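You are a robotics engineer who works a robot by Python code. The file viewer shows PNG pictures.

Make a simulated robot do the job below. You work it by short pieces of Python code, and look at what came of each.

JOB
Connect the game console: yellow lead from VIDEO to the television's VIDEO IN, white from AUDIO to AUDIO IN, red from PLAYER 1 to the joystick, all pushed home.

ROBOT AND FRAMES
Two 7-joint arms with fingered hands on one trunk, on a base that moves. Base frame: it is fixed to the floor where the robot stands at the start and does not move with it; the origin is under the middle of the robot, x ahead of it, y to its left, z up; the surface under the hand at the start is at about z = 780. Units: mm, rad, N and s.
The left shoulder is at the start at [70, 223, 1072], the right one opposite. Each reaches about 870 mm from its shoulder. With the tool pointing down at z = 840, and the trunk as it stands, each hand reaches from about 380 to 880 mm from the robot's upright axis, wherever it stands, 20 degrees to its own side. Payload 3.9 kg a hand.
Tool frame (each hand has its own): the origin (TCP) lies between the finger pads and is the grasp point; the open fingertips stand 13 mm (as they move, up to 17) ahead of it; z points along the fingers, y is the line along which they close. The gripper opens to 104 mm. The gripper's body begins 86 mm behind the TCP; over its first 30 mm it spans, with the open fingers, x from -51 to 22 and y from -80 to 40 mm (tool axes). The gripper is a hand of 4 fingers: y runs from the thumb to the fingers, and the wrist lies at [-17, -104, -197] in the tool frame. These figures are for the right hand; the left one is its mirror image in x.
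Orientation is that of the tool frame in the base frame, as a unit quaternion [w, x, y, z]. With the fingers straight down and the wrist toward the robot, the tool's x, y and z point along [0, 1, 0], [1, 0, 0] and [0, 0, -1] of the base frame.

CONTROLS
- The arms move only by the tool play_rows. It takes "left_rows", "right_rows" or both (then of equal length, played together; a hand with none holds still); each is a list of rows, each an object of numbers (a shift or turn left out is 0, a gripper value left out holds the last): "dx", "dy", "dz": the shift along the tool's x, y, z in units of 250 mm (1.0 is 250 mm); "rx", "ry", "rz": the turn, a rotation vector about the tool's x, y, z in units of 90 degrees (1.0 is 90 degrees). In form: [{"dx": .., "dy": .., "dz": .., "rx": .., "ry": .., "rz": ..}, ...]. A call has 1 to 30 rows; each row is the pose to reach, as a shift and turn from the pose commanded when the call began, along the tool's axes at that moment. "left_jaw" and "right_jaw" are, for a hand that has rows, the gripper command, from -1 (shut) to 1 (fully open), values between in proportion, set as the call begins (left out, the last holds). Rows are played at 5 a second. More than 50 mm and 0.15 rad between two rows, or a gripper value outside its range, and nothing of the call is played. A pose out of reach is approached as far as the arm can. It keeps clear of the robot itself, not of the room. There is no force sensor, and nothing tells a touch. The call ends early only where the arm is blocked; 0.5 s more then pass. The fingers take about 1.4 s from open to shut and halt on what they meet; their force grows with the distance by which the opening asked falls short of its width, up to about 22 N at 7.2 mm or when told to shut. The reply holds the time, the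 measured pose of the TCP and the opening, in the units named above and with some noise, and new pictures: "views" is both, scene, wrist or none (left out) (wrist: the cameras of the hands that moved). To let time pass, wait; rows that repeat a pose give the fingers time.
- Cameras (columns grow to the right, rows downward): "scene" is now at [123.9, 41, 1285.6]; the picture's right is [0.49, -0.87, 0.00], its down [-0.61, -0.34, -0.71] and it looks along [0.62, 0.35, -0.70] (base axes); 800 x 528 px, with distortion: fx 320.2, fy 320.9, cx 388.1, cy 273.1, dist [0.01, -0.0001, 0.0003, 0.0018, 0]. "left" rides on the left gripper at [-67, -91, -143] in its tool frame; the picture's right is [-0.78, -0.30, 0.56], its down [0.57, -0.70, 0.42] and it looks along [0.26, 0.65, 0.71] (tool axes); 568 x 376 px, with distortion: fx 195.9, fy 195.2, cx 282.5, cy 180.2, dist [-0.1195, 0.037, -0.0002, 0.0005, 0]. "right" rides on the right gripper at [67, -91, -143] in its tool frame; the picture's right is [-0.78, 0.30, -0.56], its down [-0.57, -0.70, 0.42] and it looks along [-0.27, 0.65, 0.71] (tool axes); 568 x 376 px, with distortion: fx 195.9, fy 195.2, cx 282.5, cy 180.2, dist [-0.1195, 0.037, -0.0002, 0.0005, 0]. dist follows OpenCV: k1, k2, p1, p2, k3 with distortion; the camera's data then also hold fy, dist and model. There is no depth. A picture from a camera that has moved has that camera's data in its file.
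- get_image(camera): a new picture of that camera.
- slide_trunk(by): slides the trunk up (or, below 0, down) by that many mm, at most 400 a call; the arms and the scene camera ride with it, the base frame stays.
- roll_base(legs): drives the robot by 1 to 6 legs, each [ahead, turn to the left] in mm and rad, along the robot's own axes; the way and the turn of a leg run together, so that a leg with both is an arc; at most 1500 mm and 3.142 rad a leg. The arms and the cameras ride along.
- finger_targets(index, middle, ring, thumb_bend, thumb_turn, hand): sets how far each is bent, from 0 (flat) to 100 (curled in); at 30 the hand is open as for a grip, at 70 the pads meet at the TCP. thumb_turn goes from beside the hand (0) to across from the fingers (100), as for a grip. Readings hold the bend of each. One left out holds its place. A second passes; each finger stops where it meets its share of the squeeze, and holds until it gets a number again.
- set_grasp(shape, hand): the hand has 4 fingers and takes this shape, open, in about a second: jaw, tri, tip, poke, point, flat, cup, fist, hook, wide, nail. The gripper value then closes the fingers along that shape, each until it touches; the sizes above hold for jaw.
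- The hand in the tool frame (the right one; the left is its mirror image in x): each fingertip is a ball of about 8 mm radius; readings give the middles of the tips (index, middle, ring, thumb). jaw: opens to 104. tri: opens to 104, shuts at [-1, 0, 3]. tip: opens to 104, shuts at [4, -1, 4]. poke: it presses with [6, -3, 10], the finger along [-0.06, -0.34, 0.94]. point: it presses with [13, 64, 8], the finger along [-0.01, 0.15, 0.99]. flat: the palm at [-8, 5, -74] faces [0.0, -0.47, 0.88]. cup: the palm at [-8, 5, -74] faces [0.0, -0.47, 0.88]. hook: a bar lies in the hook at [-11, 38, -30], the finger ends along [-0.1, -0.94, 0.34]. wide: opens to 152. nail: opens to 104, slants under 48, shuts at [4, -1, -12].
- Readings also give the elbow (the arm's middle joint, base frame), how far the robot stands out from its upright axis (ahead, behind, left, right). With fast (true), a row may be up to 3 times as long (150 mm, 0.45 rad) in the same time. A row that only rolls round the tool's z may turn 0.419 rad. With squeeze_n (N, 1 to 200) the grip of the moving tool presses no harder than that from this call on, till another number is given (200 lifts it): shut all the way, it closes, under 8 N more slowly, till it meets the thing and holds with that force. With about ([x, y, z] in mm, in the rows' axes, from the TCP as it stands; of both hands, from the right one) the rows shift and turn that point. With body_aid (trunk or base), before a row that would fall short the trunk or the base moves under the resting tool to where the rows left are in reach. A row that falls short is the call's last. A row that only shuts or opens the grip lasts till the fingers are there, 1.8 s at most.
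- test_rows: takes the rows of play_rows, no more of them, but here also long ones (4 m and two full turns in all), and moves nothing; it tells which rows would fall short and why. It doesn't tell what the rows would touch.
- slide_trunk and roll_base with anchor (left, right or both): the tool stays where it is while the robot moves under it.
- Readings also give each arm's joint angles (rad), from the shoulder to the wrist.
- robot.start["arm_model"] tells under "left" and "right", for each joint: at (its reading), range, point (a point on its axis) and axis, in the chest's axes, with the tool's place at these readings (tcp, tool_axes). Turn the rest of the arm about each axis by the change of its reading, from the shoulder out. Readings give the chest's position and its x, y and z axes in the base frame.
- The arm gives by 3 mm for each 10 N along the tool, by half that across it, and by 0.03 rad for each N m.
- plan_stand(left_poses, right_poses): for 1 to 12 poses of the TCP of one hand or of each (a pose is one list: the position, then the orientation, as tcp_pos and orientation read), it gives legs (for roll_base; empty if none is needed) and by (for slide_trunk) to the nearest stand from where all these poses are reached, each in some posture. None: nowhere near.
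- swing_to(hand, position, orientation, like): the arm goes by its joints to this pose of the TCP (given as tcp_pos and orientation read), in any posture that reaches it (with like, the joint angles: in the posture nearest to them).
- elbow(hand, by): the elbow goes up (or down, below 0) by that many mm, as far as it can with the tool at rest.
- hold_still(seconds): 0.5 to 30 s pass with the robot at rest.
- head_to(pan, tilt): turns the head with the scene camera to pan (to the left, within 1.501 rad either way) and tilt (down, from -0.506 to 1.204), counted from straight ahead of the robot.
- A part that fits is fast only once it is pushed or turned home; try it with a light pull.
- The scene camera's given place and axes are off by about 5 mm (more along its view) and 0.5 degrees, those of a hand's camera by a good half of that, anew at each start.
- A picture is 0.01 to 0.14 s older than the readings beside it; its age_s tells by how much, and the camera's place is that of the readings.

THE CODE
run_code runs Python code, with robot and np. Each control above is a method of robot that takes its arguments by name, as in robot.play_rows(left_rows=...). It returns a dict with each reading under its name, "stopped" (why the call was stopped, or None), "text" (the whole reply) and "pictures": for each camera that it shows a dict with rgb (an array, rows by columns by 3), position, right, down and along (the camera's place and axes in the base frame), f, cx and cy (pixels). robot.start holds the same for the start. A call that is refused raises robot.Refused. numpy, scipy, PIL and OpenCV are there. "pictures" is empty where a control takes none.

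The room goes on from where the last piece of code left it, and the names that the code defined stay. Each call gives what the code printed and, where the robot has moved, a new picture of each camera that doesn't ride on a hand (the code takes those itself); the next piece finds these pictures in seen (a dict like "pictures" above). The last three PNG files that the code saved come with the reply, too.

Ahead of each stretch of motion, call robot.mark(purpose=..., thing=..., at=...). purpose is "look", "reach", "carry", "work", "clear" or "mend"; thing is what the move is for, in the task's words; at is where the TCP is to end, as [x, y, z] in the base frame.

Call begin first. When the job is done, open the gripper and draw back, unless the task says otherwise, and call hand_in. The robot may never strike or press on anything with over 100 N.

Request:
begin()

```text
The code runs in /workdir/runs/start0.
time: 0.0
left_tcp_pos: [403.7, 453.0, 1049.8]
left_orientation: [-0.001, 0.707, 0.707, 0.0]
left_width: 103.7
left_shape: jaw
left_bend: [30.0, 30.0, 30.0, 30.0, 98.0]
left_fingertips: [[-12.4, 59.1, 3.1], [10.4, 60.2, 4.1], [35.3, 59.9, -0.6], [-0.2, -60.3, 1.6]]
left_joint angles: [0.007, 1.103, 0.819, 2.257, 1.351, -1.895, 0.337]
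left_elbow: [90.4, 493.1, 962.9]
right_tcp_pos: [505.7, 2.2, 1050.7]
right_orientation: [-0.001, 0.707, 0.707, 0.0]
right_width: 103.6
right_shape: jaw
right_bend: [30.0, 30.0, 30.0, 30.0, 98.0]
right_fingertips: [[12.0, 58.8, 2.9], [-10.6, 59.6, 3.9], [-35.0, 59.3, 0.1], [0.8, -59.8, 0.7]]
right_joint angles: [1.628, 0.897, -0.96, 1.801, -1.888, 1.684, -1.953]
right_elbow: [342.0, -343.3, 1164.5]
trunk travel left (down, up): [-525.0, 415.0]
robot x, y, heading: [1.0, -0.0, 0.002]
stands out: [583.0, 235.0, 563.0, 412.0]
chest position: [0.3, -0.2, 1072.6]
chest axes: [[1.0, 0.0, -0.0001], [0.0, 1.0, -0.0001], [0.0001, 0.0001, 1.0]]
head pan, tilt: [0.506, 0.777]
at 0 s; pictures: scene
```

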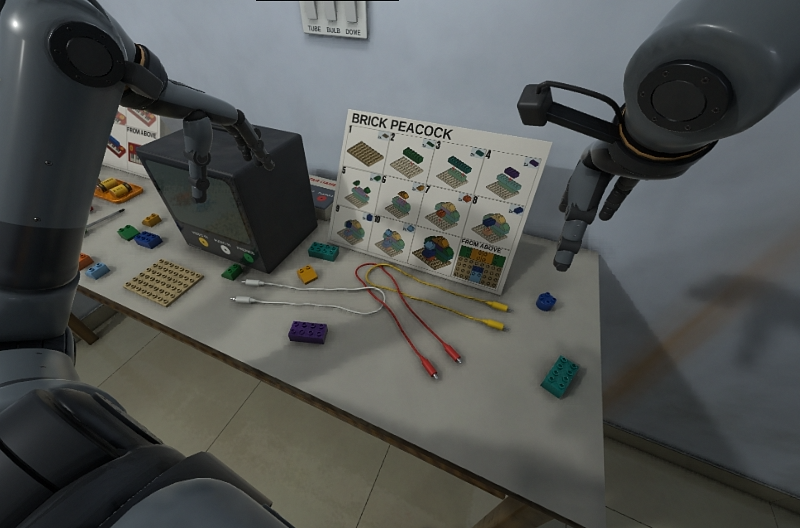

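```python
from PIL import Image
import cv2, os, json
print(robot.start.keys())
print(json.dumps(robot.start["arm_model"]))
s=robot.start['pictures']['scene']
print({k:v for k,v in s.items() if k!='rgb'})
def save(p,name,sc=1,box=None):
    im=Image.fromarray(p['rgb'])
    if box: im=im.crop(box)
    if sc!=1: im=im.resize((int(im.width*sc),int(im.height*sc)),Image.LANCZOS)
    im.save(name)
l=robot.get_image(camera='left'); r=robot.get_image(camera='right')
print(l.keys())
L0=l['pictures']['left'];R0=r['pictures']['right'];S0=s
print({k:v for k,v in L0.items() if k!='rgb'})
save(L0,'l.png',2);save(R0,'r.png',2);save(s,'s.png',2)
```

```text
dict_keys(['stopped', 'text', 'time', 'left_tcp_pos', 'left_orientation', 'left_width', 'left_shape', 'left_bend', 'left_fingertips', 'left_joint angles', 'left_elbow', 'right_tcp_pos', 'right_orientation', 'right_width', 'right_shape', 'right_bend', 'right_fingertips', 'right_joint angles', 'right_elbow', 'trunk travel left (down, up)', 'robot x, y, heading', 'stands out', 'chest position', 'chest axes', 'head pan, tilt', 'pictures', 'arm_model'])
{"left": {"at": [0.00663, 1.10392, 0.81873, 2.25741, 1.35054, -1.89508, 0.33632], "range": [[-1.15192, 2.96706], [-0.40143, 2.56563], [-2.56563, 2.56563], [0.03491, 2.51327], [-2.86234, 2.86234], [-2.00713, 2.00713], [-3.00197, 3.00197]], "point": [[69.8, 153.4, 0.1], [70.0, 222.9, 0.1], [70.4, 300.4, -38.9], [91.6, 490.9, -110.5], [161.5, 483.5, -21.9], [298.9, 469.1, 174.1], [332.0, 469.1, 130.2]], "axis": [[0.0, -0.9553, -0.2956], [1.0, -0.002, 0.0065], [-0.0047, -0.893, 0.45], [0.7336, -0.3089, -0.6053], [-0.5226, 0.313, -0.7931], [-0.2636, -0.9439, -0.1988], [-0.602, -0.0001, 0.7985]], "slides": [false, false, false, false, false, false, false], "tcp": [403.3, 452.3, -22.4], "tool_axes":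 [[0.0001, 1.0, 0.0002], [1.0, -0.0001, 0.0002], [0.0002, 0.0002, -1.0]]}, "right": {"at": [1.62892, 0.89762, -0.96063, 1.80066, -1.88775, 1.68459, -1.95337], "range": [[-1.15192, 2.96706], [-0.40143, 2.56563], [-2.56563, 2.56563], [0.03491, 2.51327], [-2.86234, 2.86234], [-2.00713, 2.00713], [-3.00197, 3.00197]], "point": [[69.8, -153.7, 0.1], [90.3, -216.8, 20.8], [161.9, -262.2, 39.2], [341.7, -343.5, 93.3], [393.4, -252.6, 136.2], [400.5, -16.0, 174.6], [433.6, -16.0, 130.6]], "axis": [[0.0, -0.9554, 0.2954], [0.0583, -0.2949, -0.9538], [0.8253, -0.5233, 0.2122], [-0.3696, -0.2164, 0.9036], [0.2277, 0.9218, 0.3139], [-0.7408, 0.3732, -0.5585], [0.602, 0.0, -0.7985]], "slides": [false, false, false, false, false, false, false], "tcp": [505.0, 0.8, -22.0], "tool_axes": [[-0.0001, 1.0, 0.0], [1.0, 0.0001, 0.0002], [0.0002, 0.0, -1.0]]}}
{'position': array([ 123.9,   41. , 1285.6]), 'right': array([ 0.4851, -0.8744,  0.    ]), 'down': array([-0.6125, -0.3398, -0.7137]), 'along': array([ 0.6241,  0.3462, -0.7004]), 'f': 320.2, 'cx': 388.1, 'cy': 273.1, 'fy': 320.9, 'dist': array([ 0.01  , -0.0001,  0.0003,  0.0018,  0.    ]), 'model': 'radial', 'age_s': 0.04}
dict_keys(['stopped', 'text', 'taken', 'pictures'])
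{'position': array([ 314.2,  385.6, 1191. ]), 'right': array([-0.2976, -0.7752, -0.5572]), 'down': array([-0.7007,  0.5738, -0.4241]), 'along': array([ 0.6484,  0.2642, -0.714 ]), 'f': 195.9, 'cx': 282.5, 'cy': 180.2, 'fy': 195.2, 'dist': array([-0.1195,  0.037 , -0.0002,  0.0005,  0.    ]), 'model': 'radial', 'age_s': 0.037}
at 0 s; pictures: l.png, r.png, s.png
```

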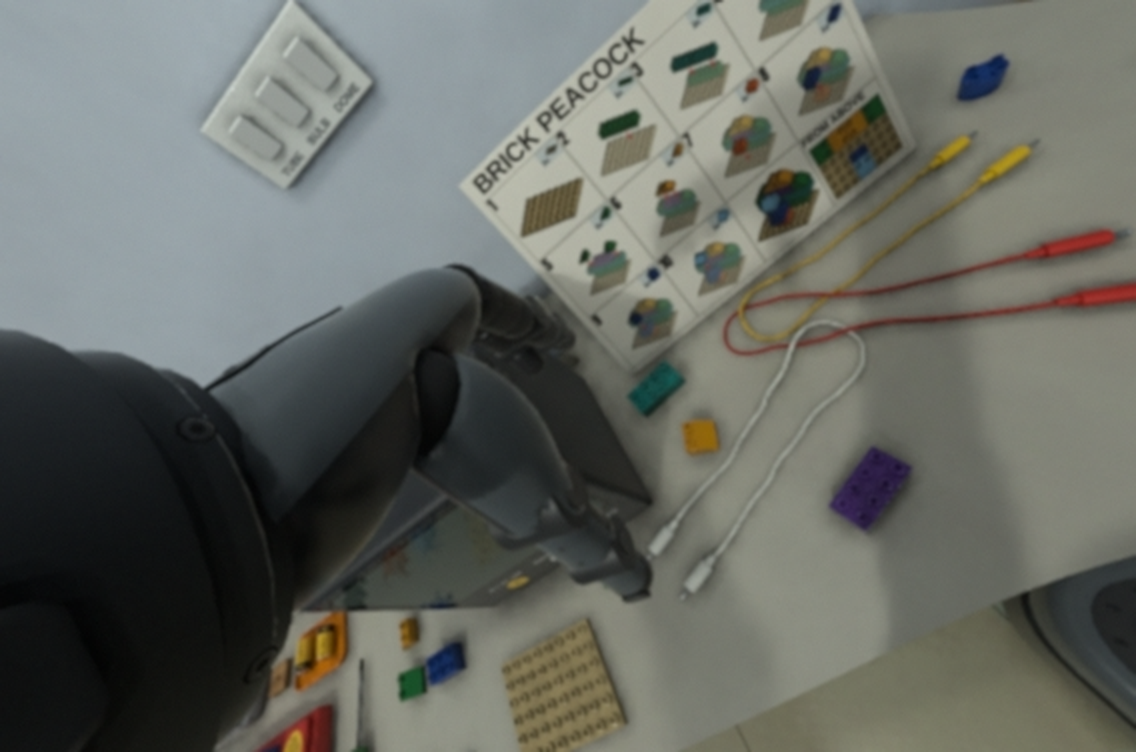

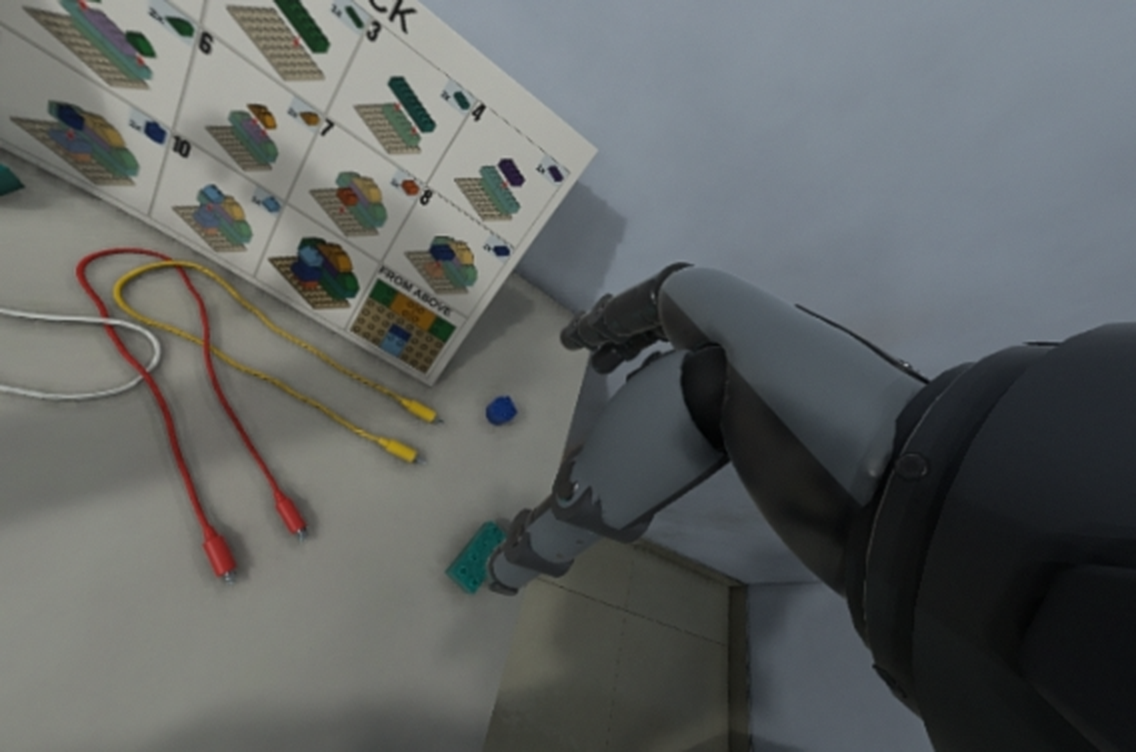

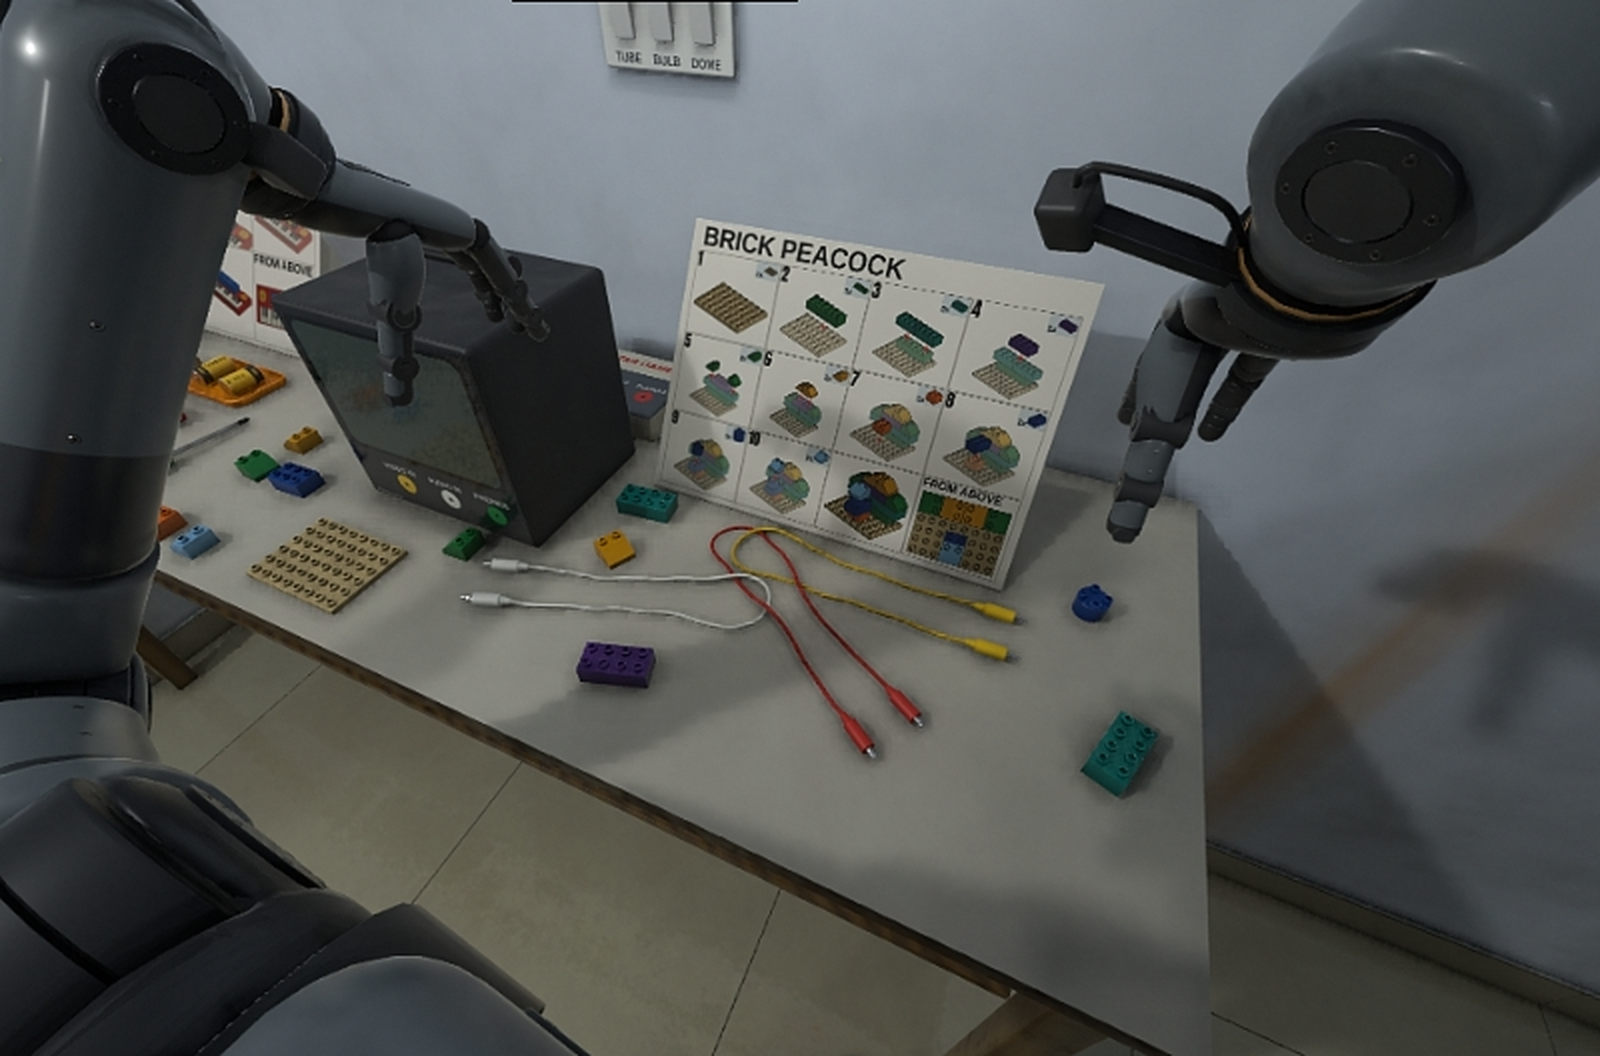

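```python
from scipy.spatial.transform import Rotation as Rot, Slerp
def K(p): return np.array([[p['f'],0,p['cx']],[0,p.get('fy',p['f']),p['cy']],[0,0,1.]])
def CR(p):
    M=np.array([p['right'],p['down'],p['along']],float).T
    u,_,vt=np.linalg.svd(M); return u@vt
def ray(p,u,v):
    n=cv2.undistortPointsIter(np.array([[[u,v]]],float),K(p),np.array(p['dist'],float),None,None,(cv2.TERM_CRITERIA_COUNT|cv2.TERM_CRITERIA_EPS,100,1e-9))[0,0]
    d=CR(p)@np.array([n[0],n[1],1.]); return d/np.linalg.norm(d)
def onz(p,u,v,z=780):
    d=ray(p,u,v);o=np.array(p['position'],float); return o+d*(z-o[2])/d[2]
def proj(p,X):
    X=np.atleast_2d(np.array(X,float)); c=(X-np.array(p['position']))@CR(p)
    o,_=cv2.projectPoints(c,np.zeros(3),np.zeros(3),K(p),np.array(p['dist'],float)); return o[:,0,:].squeeze()
def tri(*obs):
    A=np.zeros((3,3));b=np.zeros(3)
    for p,u,v in obs:
        d=ray(p,u,v);M=np.eye(3)-np.outer(d,d);A+=M;b+=M@np.array(p['position'])
    X=np.linalg.solve(A,b)
    return X,[np.round(proj(p,X)-[u,v],1) for p,u,v in obs]
np.set_printoptions(precision=2,suppress=True,linewidth=150)
from PIL import ImageDraw
def crop(p,name,box,sc,grid=10,gain=1.0,pts=None):
    a=p['rgb'] if isinstance(p,dict) else p
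    if gain!=1.0: a=(255*(a/255.)**(1/gain)).astype(np.uint8)
    im=Image.fromarray(a).crop(box); im=im.resize((int(im.width*sc),int(im.height*sc)),Image.BICUBIC)
    d=ImageDraw.Draw(im)
    if grid:
        for x in range((box[0]//grid+1)*grid,box[2],grid):
            X=(x-box[0]+.5)*sc; d.line([X,0,X,8],fill=(255,255,0)); d.text((X+2,8),str(x),fill=(255,255,0))
        for y in range((box[1]//grid+1)*grid,box[3],grid):
            Y=(y-box[1]+.5)*sc; d.line([0,Y,8,Y],fill=(255,255,0)); d.text((10,Y-5),str(y),fill=(255,255,0))
    if pts is not None:
        for q in np.atleast_2d(pts):
            X=(q[0]-box[0]+.5)*sc;Y=(q[1]-box[1]+.5)*sc
            d.line([X-5,Y,X+5,Y],fill=(255,0,255));d.line([X,Y-5,X,Y+5],fill=(255,0,255))
    im.save(name)
crop(S0,'a.png',(120,110,380,310),5,20,1.4)
crop(L0,'b.png',(100,130,380,376),4,20,1.4)
for n,uv in dict(tvFR=(268,272),tvBR=(317,227),tvFL=(188,244),w1=(253,283),w2=(243,299),r1=(428,367),r2=(452,353),y1=(497,306),y2=(495,325),cardL=(328,243),cardR=(502,294),tabBR=(598,250),tabF1=(80,286),tabF2=(560,520),tabR=(604,520),cons=(321,218)).items():
    print(n,onz(S0,*uv))
```

```text
tvFR [445.65 530.4  780.  ]
tvBR [634.96 539.41 780.  ]
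tvFL [423.43 775.22 780.  ]
w1 [404.18 534.33 780.  ]
w2 [360.59 518.08 780.  ]
r1 [405.07 117.95 780.  ]
r2 [451.33  91.55 780.  ]
y1 [598.49  50.83 780.  ]
y2 [549.66  41.3  780.  ]
cardL [595.18 473.88 780.  ]
cardR [635.98  50.56 780.  ]
tabBR [ 889.78 -113.37  780.  ]
tabF1 [217.46 853.27 780.  ]
tabF2 [ 292.63 -111.63  780.  ]
tabR [ 319.69 -159.35  780.  ]
cons [672.99 555.44 780.  ]
at 0 s; pictures: a.png, b.png
```

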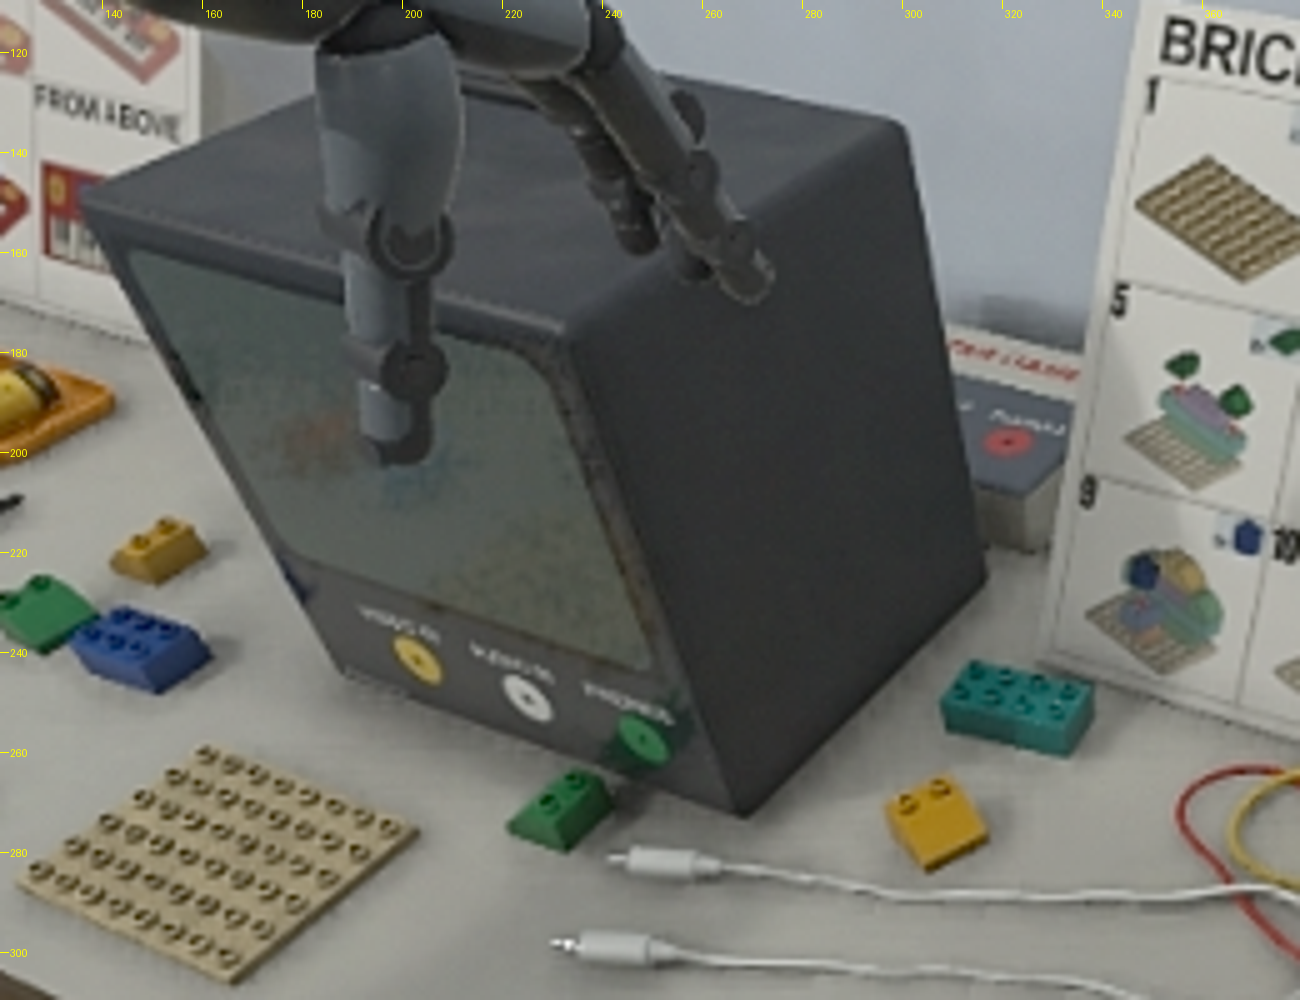

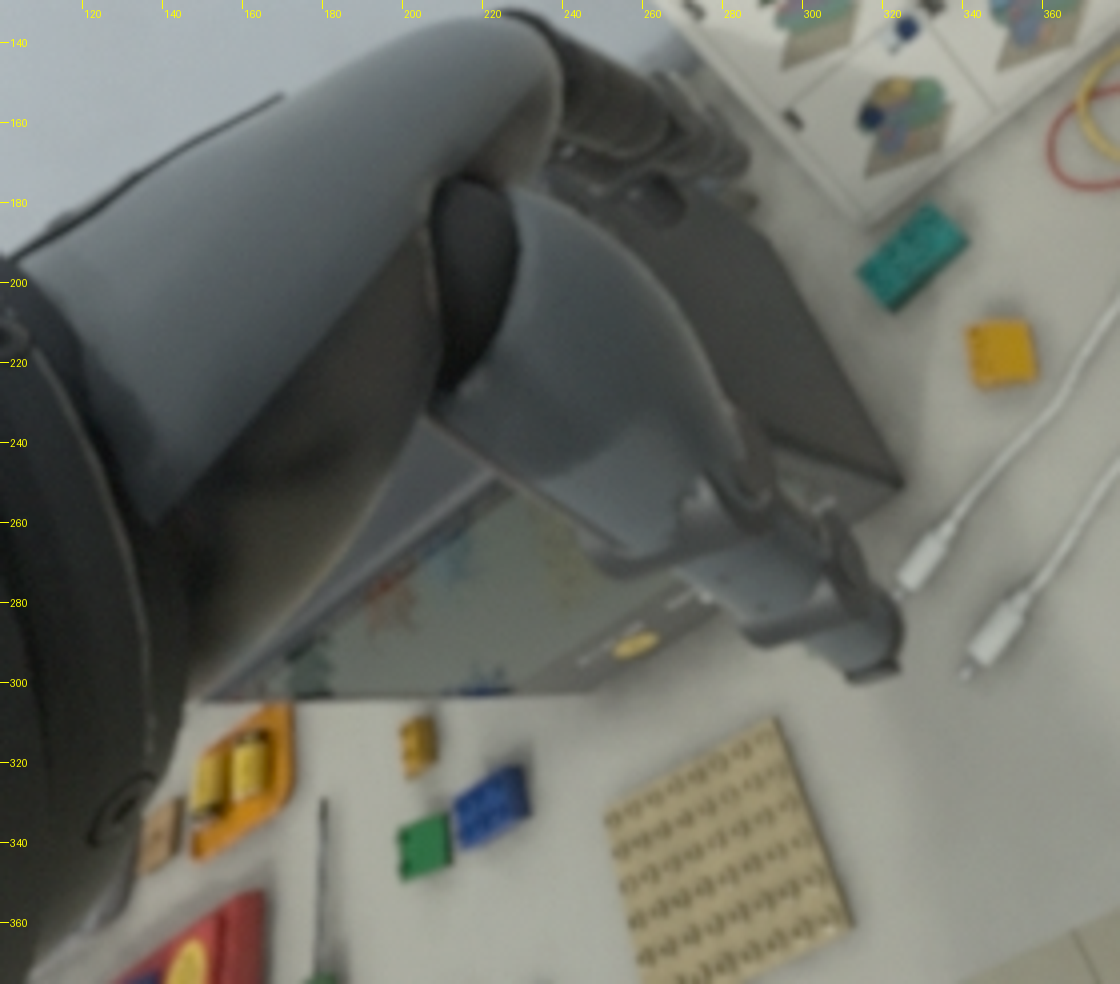

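```python
print(tri((S0,497,306.5),(L0,475.5,75.5),(R0,210,204.5)))
print(tri((S0,495,325),(L0,503,81),(R0,200,225)))
print(tri((S0,452,353),(L0,541,121),(R0,145,256)))
print(tri((S0,253,282),(L0,331,270)))
print(tri((S0,243,299),(L0,348.5,288.5)))
print(tri((S0,268,272.5),(L0,325,250.5)))
print(tri((S0,203,241.5),(L0,258,290.5)))
print(tri((S0,348.5,109),(L0,229.5,93)))
print(tri((S0,552,141.5),(R0,298.5,74.5)))
print(tri((S0,502,294),(L0,458,73.5),(R0,215,192.5)))
print(tri((S0,327,242),(L0,314.5,185)))
print(tri((S0,136,151),(L0,149,305)))
print(robot.start['text'])
```

```text
(array([590.46,  47.98, 794.51]), [array([ 2.1, -1.9]), array([-2.5,  0.8]), array([-1.7,  2.7])])
(array([544.91,  40.64, 791.77]), [array([ 1.1, -1.8]), array([-2.6,  1.1]), array([-0.7,  2.6])])
(array([448.1 ,  89.18, 793.11]), [array([ 1.7, -2. ]), array([-6.6,  1.1]), array([-1.8,  4.8])])
(array([397.65, 511.74, 803.47]), [array([ 2.2, -1. ]), array([0.1, 2.6])])
(array([355.74, 497.65, 799.17]), [array([ 2.4, -0.9]), array([0. , 2.8])])
(array([436.08, 506.52, 802.03]), [array([ 2.4, -1.4]), array([0.3, 2.8])])
(array([418.74, 670.72, 834.27]), [array([ 3.3, -0.8]), array([-0.7,  3.4])])
(array([ 720.73,  468.96, 1053.99]), [array([-0. ,  1.4]), array([-1. , -0.9])])
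(array([ 763.02,   63.74, 1052.58]), [array([ 0.3, -0.2]), array([-0.3,  0.1])])
(array([625.  ,  51.39, 792.16]), [array([-0.3, -0.6]), array([-1.6, -0.4]), array([-0.1,  2. ])])
(array([582.43, 458.35, 804.66]), [array([ 1.7, -2.1]), array([0.9, 2.5])])
(array([ 428.63,  774.16, 1009.81]), [array([3.6, 1.3]), array([-3.2,  2.9])])
time: 0.0
left_tcp_pos: [403.7, 453.0, 1049.8]
left_orientation: [-0.001, 0.707, 0.707, 0.0]
left_width: 103.7
left_shape: jaw
left_bend: [30.0, 30.0, 30.0, 30.0, 98.0]
left_fingertips: [[-12.4, 59.1, 3.1], [10.4, 60.2, 4.1], [35.3, 59.9, -0.6], [-0.2, -60.3, 1.6]]
left_joint angles: [0.007, 1.103, 0.819, 2.257, 1.351, -1.895, 0.337]
left_elbow: [90.4, 493.1, 962.9]
right_tcp_pos: [505.7, 2.2, 1050.7]
right_orientation: [-0.001, 0.707, 0.707, 0.0]
right_width: 103.6
right_shape: jaw
right_bend: [30.0, 30.0, 30.0, 30.0, 98.0]
right_fingertips: [[12.0, 58.8, 2.9], [-10.6, 59.6, 3.9], [-35.0, 59.3, 0.1], [0.8, -59.8, 0.7]]
right_joint angles: [1.628, 0.897, -0.96, 1.801, -1.888, 1.684, -1.953]
right_elbow: [342.0, -343.3, 1164.5]
trunk travel left (down, up): [-525.0, 415.0]
robot x, y, heading: [1.0, -0.0, 0.002]
stands out: [583.0, 235.0, 563.0, 412.0]
chest position: [0.3, -0.2, 1072.6]
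chest axes: [[1.0, 0.0, -0.0001], [0.0, 1.0, -0.0001], [0.0001, 0.0001, 1.0]]
head pan, tilt: [0.506, 0.777]
at 0 s; pictures: none, as the robot has not moved
```

```python
robot.mark(purpose="look",thing="game console and joystick",at=[404,453,1400])
r=robot.slide_trunk(by=350)
r=robot.head_to(pan=0.7,tilt=0.85)
print(r['text'])
S1=r['pictures']['scene']
L1=robot.get_image(camera='left')['pictures']['left'];R1=robot.get_image(camera='right')['pictures']['right']
save(S1,'s.png',2);save(L1,'l.png',2);save(R1,'r.png',2)
```

```text
time: 6.0
left_tcp_pos: [402.7, 451.6, 1399.1]
left_orientation: [-0.001, 0.707, 0.707, 0.0]
left_width: 103.7
left_shape: jaw
left_bend: [30.0, 30.0, 30.0, 30.0, 98.0]
left_fingertips: [[-12.4, 59.1, 3.1], [10.4, 60.2, 4.1], [35.3, 59.9, -0.6], [-0.2, -60.3, 1.6]]
left_joint angles: [0.007, 1.105, 0.819, 2.257, 1.351, -1.895, 0.337]
left_elbow: [91.5, 491.5, 1312.9]
right_tcp_pos: [505.6, 0.9, 1399.8]
right_orientation: [-0.001, 0.707, 0.707, 0.0]
right_width: 103.6
right_shape: jaw
right_bend: [30.0, 30.0, 30.0, 30.0, 98.0]
right_fingertips: [[12.0, 58.8, 2.9], [-10.6, 59.6, 3.9], [-35.0, 59.3, -0.2], [0.8, -59.8, 0.7]]
right_joint angles: [1.63, 0.899, -0.962, 1.799, -1.887, 1.682, -1.953]
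right_elbow: [339.0, -342.9, 1514.3]
trunk travel left (down, up): [-875.0, 65.0]
robot x, y, heading: [1.0, -0.0, 0.002]
stands out: [583.0, 235.0, 563.0, 412.0]
chest position: [0.3, 0.7, 1422.3]
chest axes: [[1.0, 0.0, -0.0002], [0.0, 1.0, -0.0001], [0.0002, 0.0001, 1.0]]
head pan, tilt: [0.698, 0.85]
at 6 s; pictures: scene, s.png, l.png, r.png
```

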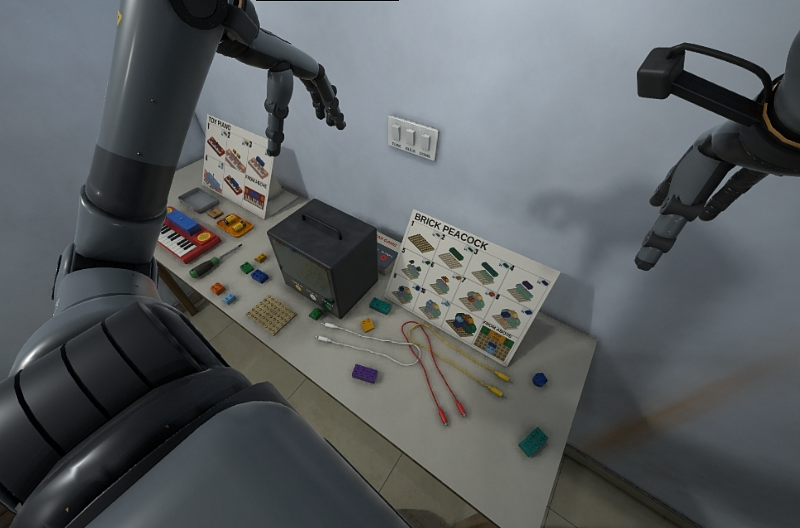

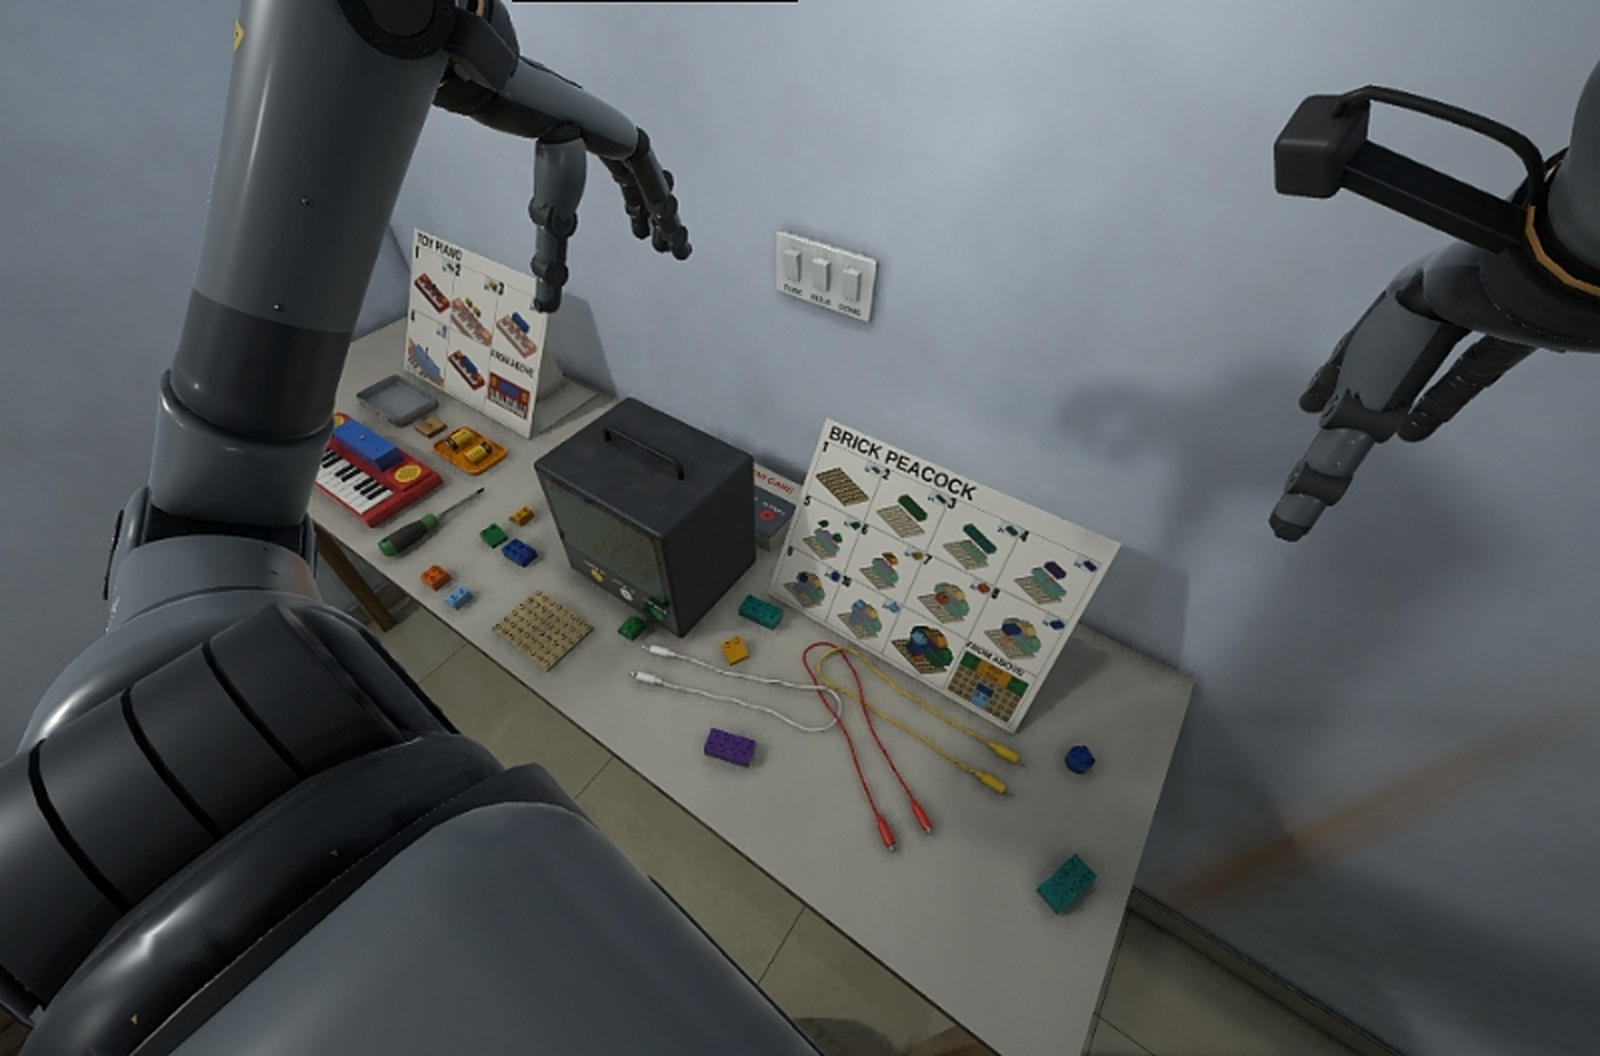

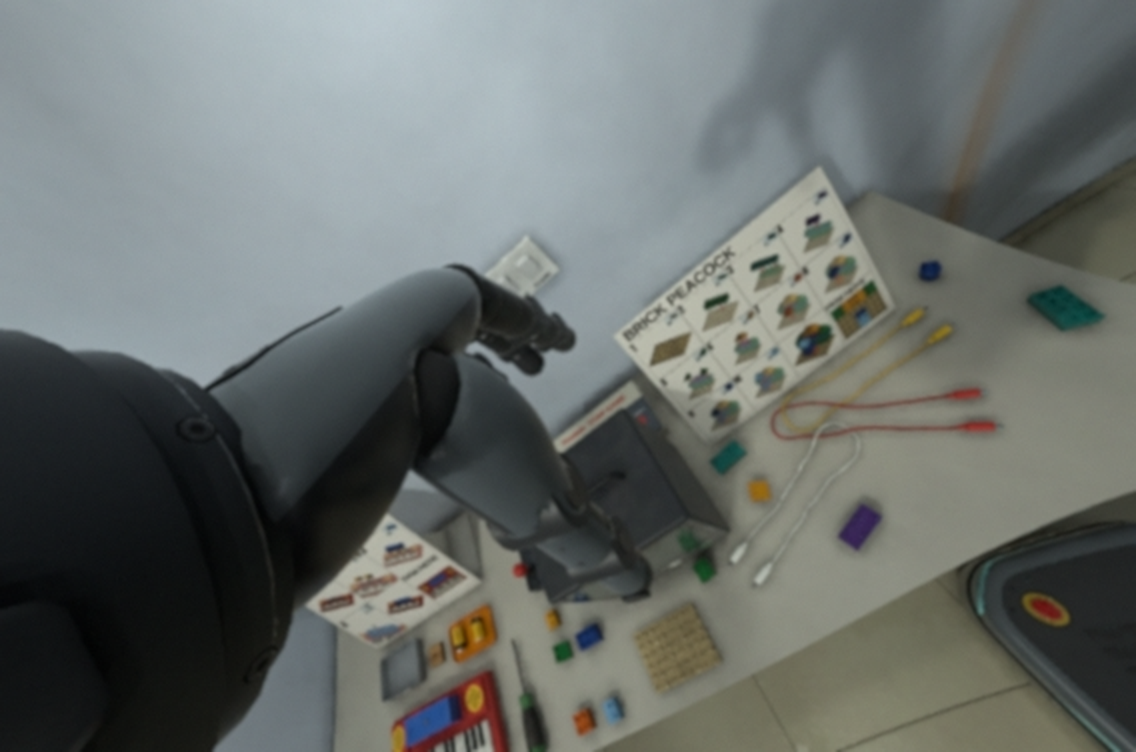

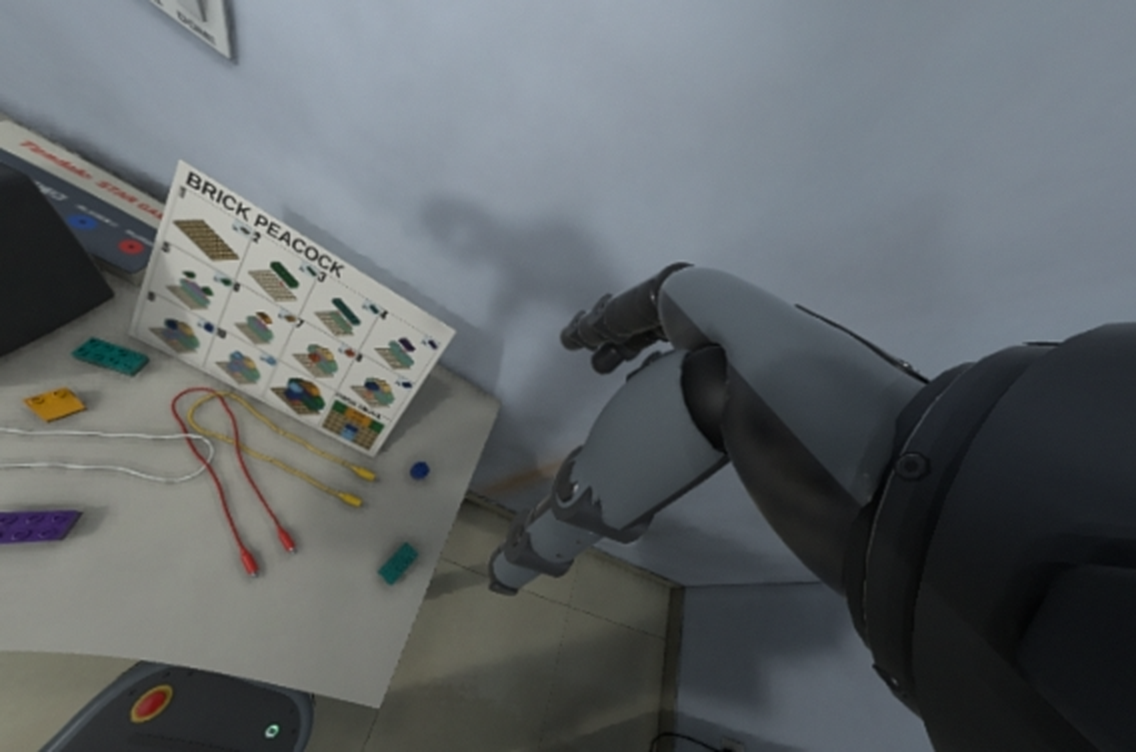

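```python
print('estop',tri((L1,523,304),(R1,76,351.5)))
Z=tri((L1,523,304),(R1,76,351.5))[0][2]
for uv in [(485,290),(490,278),(505,268),(530,261),(560,260),(487,305),(500,325),(540,360)]: print('L',uv,onz(L1,*uv,Z))
for uv in [(22,374),(45,350),(68,332),(155,348),(156,360),(152,374)]: print('R',uv,onz(R1,*uv,Z))
print('table corners',onz(R1,189,354),onz(R1,250,201),onz(S1,597,338),onz(S1,545,525))
print('front edge',[onz(S1,*uv) for uv in [(158,258),(290,400),(410,522)]])
print('left leg foot',onz(S1,194,315,0))
crop(S0,'a.png',(400,400,640,528),5,20,1.8)
crop(L1,'b.png',(200,160,400,376),5,20,1.4)
crop(R1,'c.png',(0,40,140,200),7,20,1.4)
```

```text
estop (array([153.87, 120.5 , 300.77]), [array([-1.6, -1. ]), array([-0.9,  1.4])])
L (485, 290) [217.07 181.83 300.77]
L (490, 278) [246.85 133.03 300.77]
L (505, 268) [259.99  62.23 300.77]
L (530, 261) [256.21 -19.96 300.77]
L (560, 260) [237.56 -84.68 300.77]
L (487, 305) [173.14 217.32 300.77]
L (500, 325) [113.3  233.81 300.77]
L (540, 360) [ 28.94 221.85 300.77]
R (22, 374) [103.49 204.22 300.77]
R (45, 350) [150.15 206.95 300.77]
R (68, 332) [197.12 192.11 300.77]
R (155, 348) [ 223.98 -139.3   300.77]
R (156, 360) [ 189.28 -170.55  300.77]
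R (152, 374) [ 147.48 -185.49  300.77]
table corners [ 309.69 -157.6   780.  ] [ 882.38 -109.52  780.  ] [ 885.55 -110.12  780.  ] [ 359.63 -164.31  780.  ]
front edge [array([ 195.12, 1225.84,  780.  ]), array([179.66, 444.3 , 780.  ]), array([182.31,  52.07, 780.  ])]
left leg foot [ 190.63 1656.42    0.  ]
at 6 s; pictures: a.png, b.png, c.png
```

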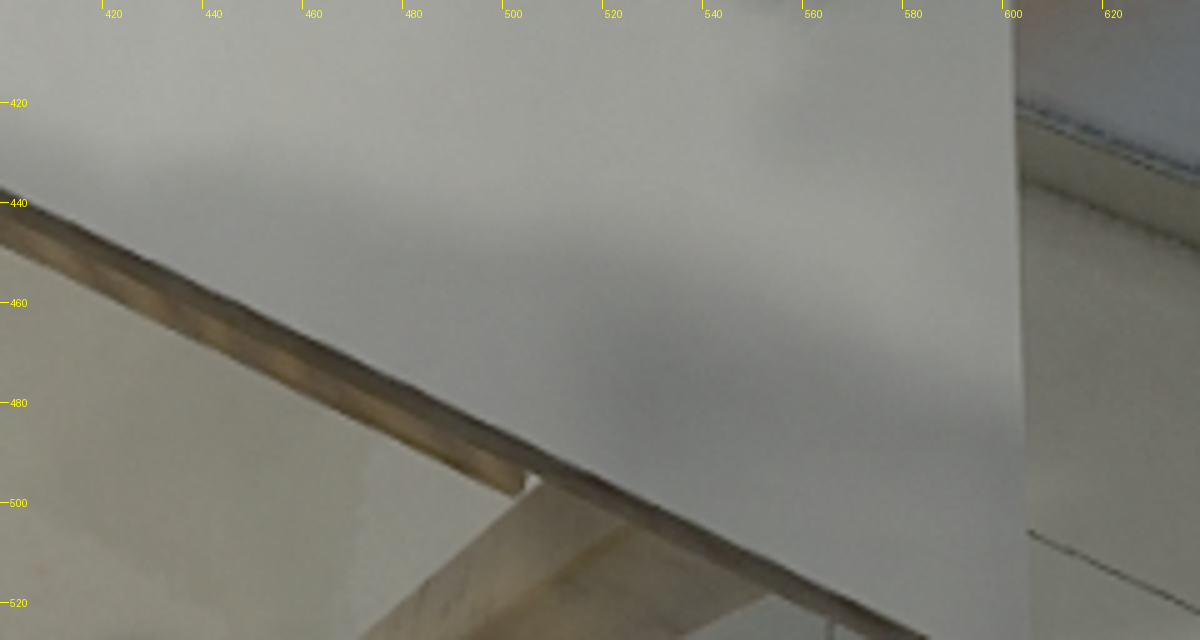

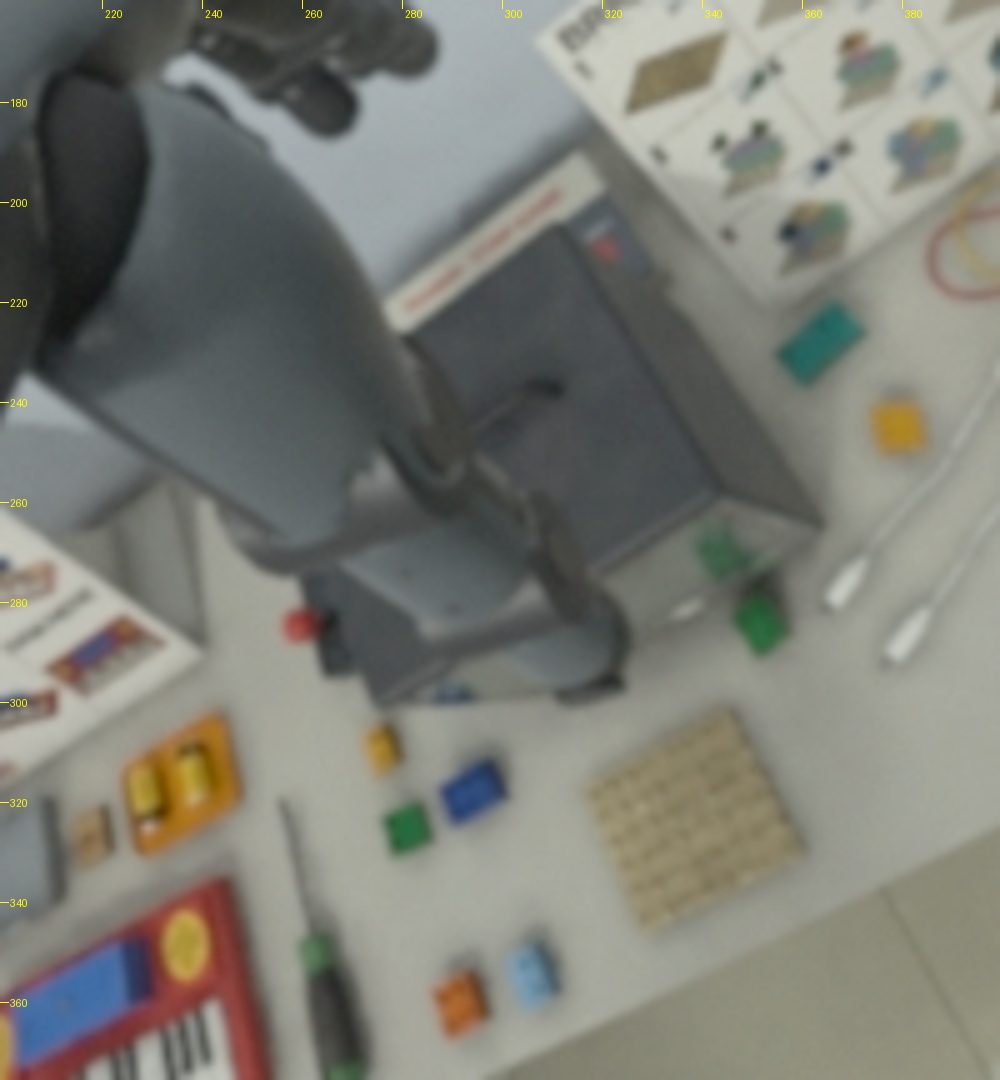

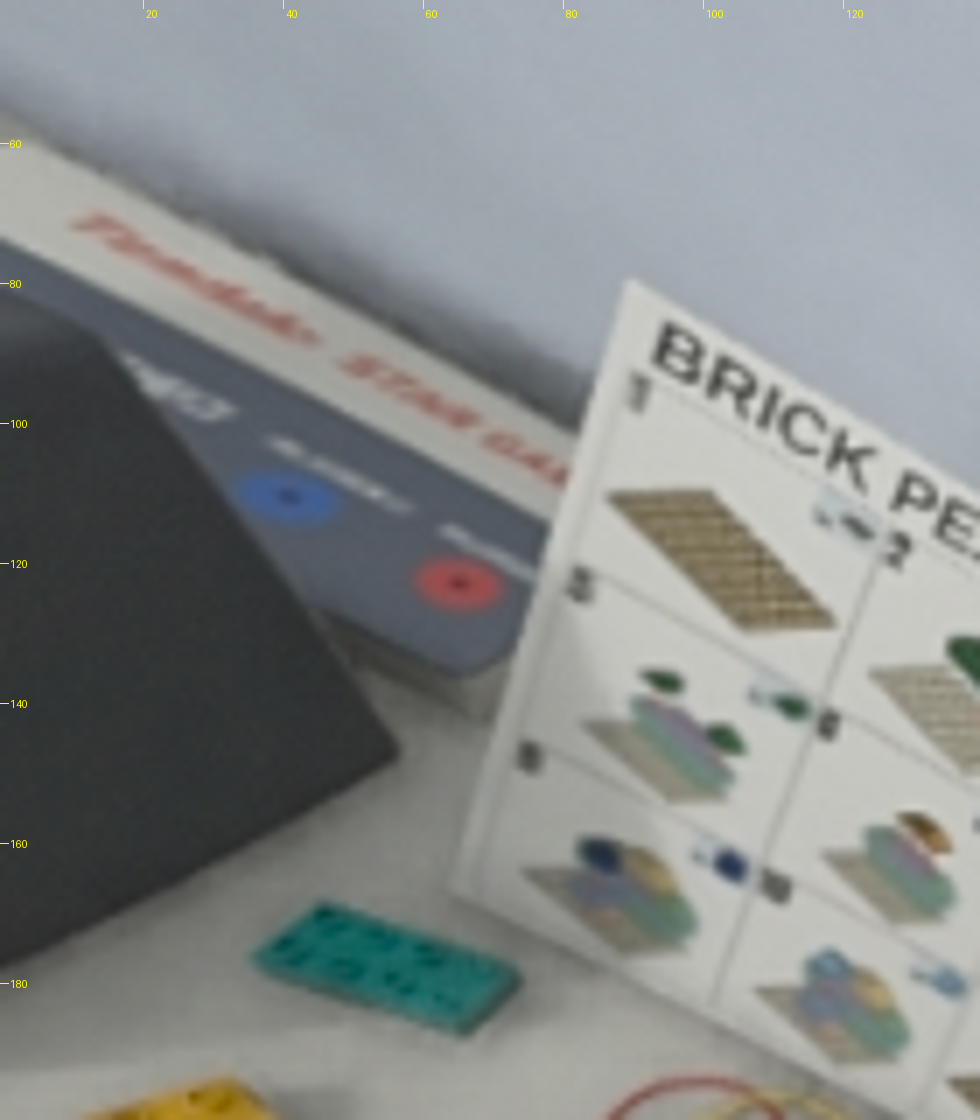

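```python
print('red',tri((R1,65,122.7),(L1,320.5,209),(S0,321,197.7),(S1,384,257.5)))
print('TV back right bottom',tri((R1,56,146.5),(S0,317,225),(S1,378,281.5)))
print('TV back right top',tri((L1,311,204),(S0,300,133.5),(S1,377,229)))
print('TV front right top',tri((L1,343.5,258),(S0,233,176),(S1,329,268)))
print('TV front left top',tri((L1,275.5,301),(S0,136,151),(S1,267.5,233)))
print('TV front right bot',tri((L1,364,264.5),(S0,268,272.5),(S1,340.5,318.5)))
print('card TL',tri((L1,306.5,167),(S0,348.5,109),(S1,414,209.5),(R1,89,79.5)))
print('card BL',tri((L1,353,221),(S0,327,242),(S1,385.5,294),(R1,65,167)))
print('switch TL',tri((S1,389,115.5),(L1,264,118)))
print('switch BR',tri((S1,436.5,160.5),(S0,367,39.5),(R1,116.5,31)))
zc=tri((R1,65,122.7),(L1,320.5,209),(S0,321,197.7),(S1,384,257.5))[0][2]
print('blue',onz(R1,41,110.5,zc),'cons FR',onz(R1,66,136.5,zc),'cons BR',onz(L1,316,190,zc),'back edge',onz(L1,276,220,zc),onz(R1,0,56,zc))
print('joy knob', onz(L1,259.5,284.5,880),onz(L1,259.5,284.5,920), 'joy base',onz(L1,265,294,780),onz(L1,265,294,820))
print('table front', onz(S0,150,319),onz(S0,400,436),onz(S0,585,527))
r=robot.test_rows(right_rows=[{"dz":1.0}])
print(r)
```

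```text
red (array([694.43, 552.87, 836.91]), [array([-1. ,  1.4]), array([-1. ,  2.3]), array([ 2.6, -1.5]), array([ 1.4, -0.5])])
TV back right bottom (array([636.08, 536.86, 782.55]), [array([-1.1,  1.1]), array([0.9, 1.3]), array([ 0.1, -2. ])])
TV back right top (array([ 623.91,  522.34, 1029.09]), [array([0.2, 1.2]), array([ 1.4, -0.3]), array([ 0.1, -0.6])])
TV front right top (array([ 436.58,  512.9 , 1025.22]), [array([-0.6,  2.8]), array([ 0.6, -1.5]), array([2.3, 0.5])])
TV front left top (array([ 416.88,  747.18, 1023.74]), [array([-0.6,  2.8]), array([ 2.2, -0.5]), array([1.5, 0.2])])
TV front right bot (array([438.53, 511.96, 796.45]), [array([0. , 2.7]), array([ 2., -1.]), array([ 1.4, -0.3])])
card TL (array([ 737.73,  476.02, 1053.13]), [array([-0.5,  1.5]), array([ 1.7, -1.1]), array([ 0.9, -0.5]), array([-0.7,  0.8])])
card BL (array([598.03, 468.85, 790.09]), [array([-0.5,  2.2]), array([ 2.8, -2.2]), array([0.5, 1. ]), array([-0.4,  0. ])])
switch TL (array([ 569.51,  431.4 , 1387.29]), [array([ 1.2, -3.5]), array([2.4, 3.3])])
switch BR (array([ 833.42,  482.41, 1159.73]), [array([-0.5,  0.4]), array([1.7, 0.4]), array([-1.3, -1.5])])
blue [695.36 613.34 836.91] cons FR [664.36 517.21 836.91] cons BR [790.87 523.4  836.91] back edge [776.92 755.09 836.91] [781.9  780.45 836.91]
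joy knob [535.16 895.   880.  ] [521.78 864.29 920.  ] joy base [519.62 954.17 780.  ] [508.81 924.39 820.  ]
table front [235.32 637.92 780.  ] [281.98 108.76 780.  ] [ 300.5  -139.41  780.  ]
{'stopped': None, 'text': 'every row is in reach\nright fingertips at the last pose, as now bent (base frame): [[564.0, 13.0, 1147.0], [565.0, -10.0, 1146.0], [565.0, -34.0, 1150.0], [445.0, 1.0, 1149.0]]', 'every row is in reach': '', 'right fingertips at the last pose, as now bent (base frame)': [[564.0, 13.0, 1147.0], [565.0, -10.0, 1146.0], [565.0, -34.0, 1150.0], [445.0, 1.0, 1149.0]], 'pictures': {}}
at 6 s; pictures: scene
```

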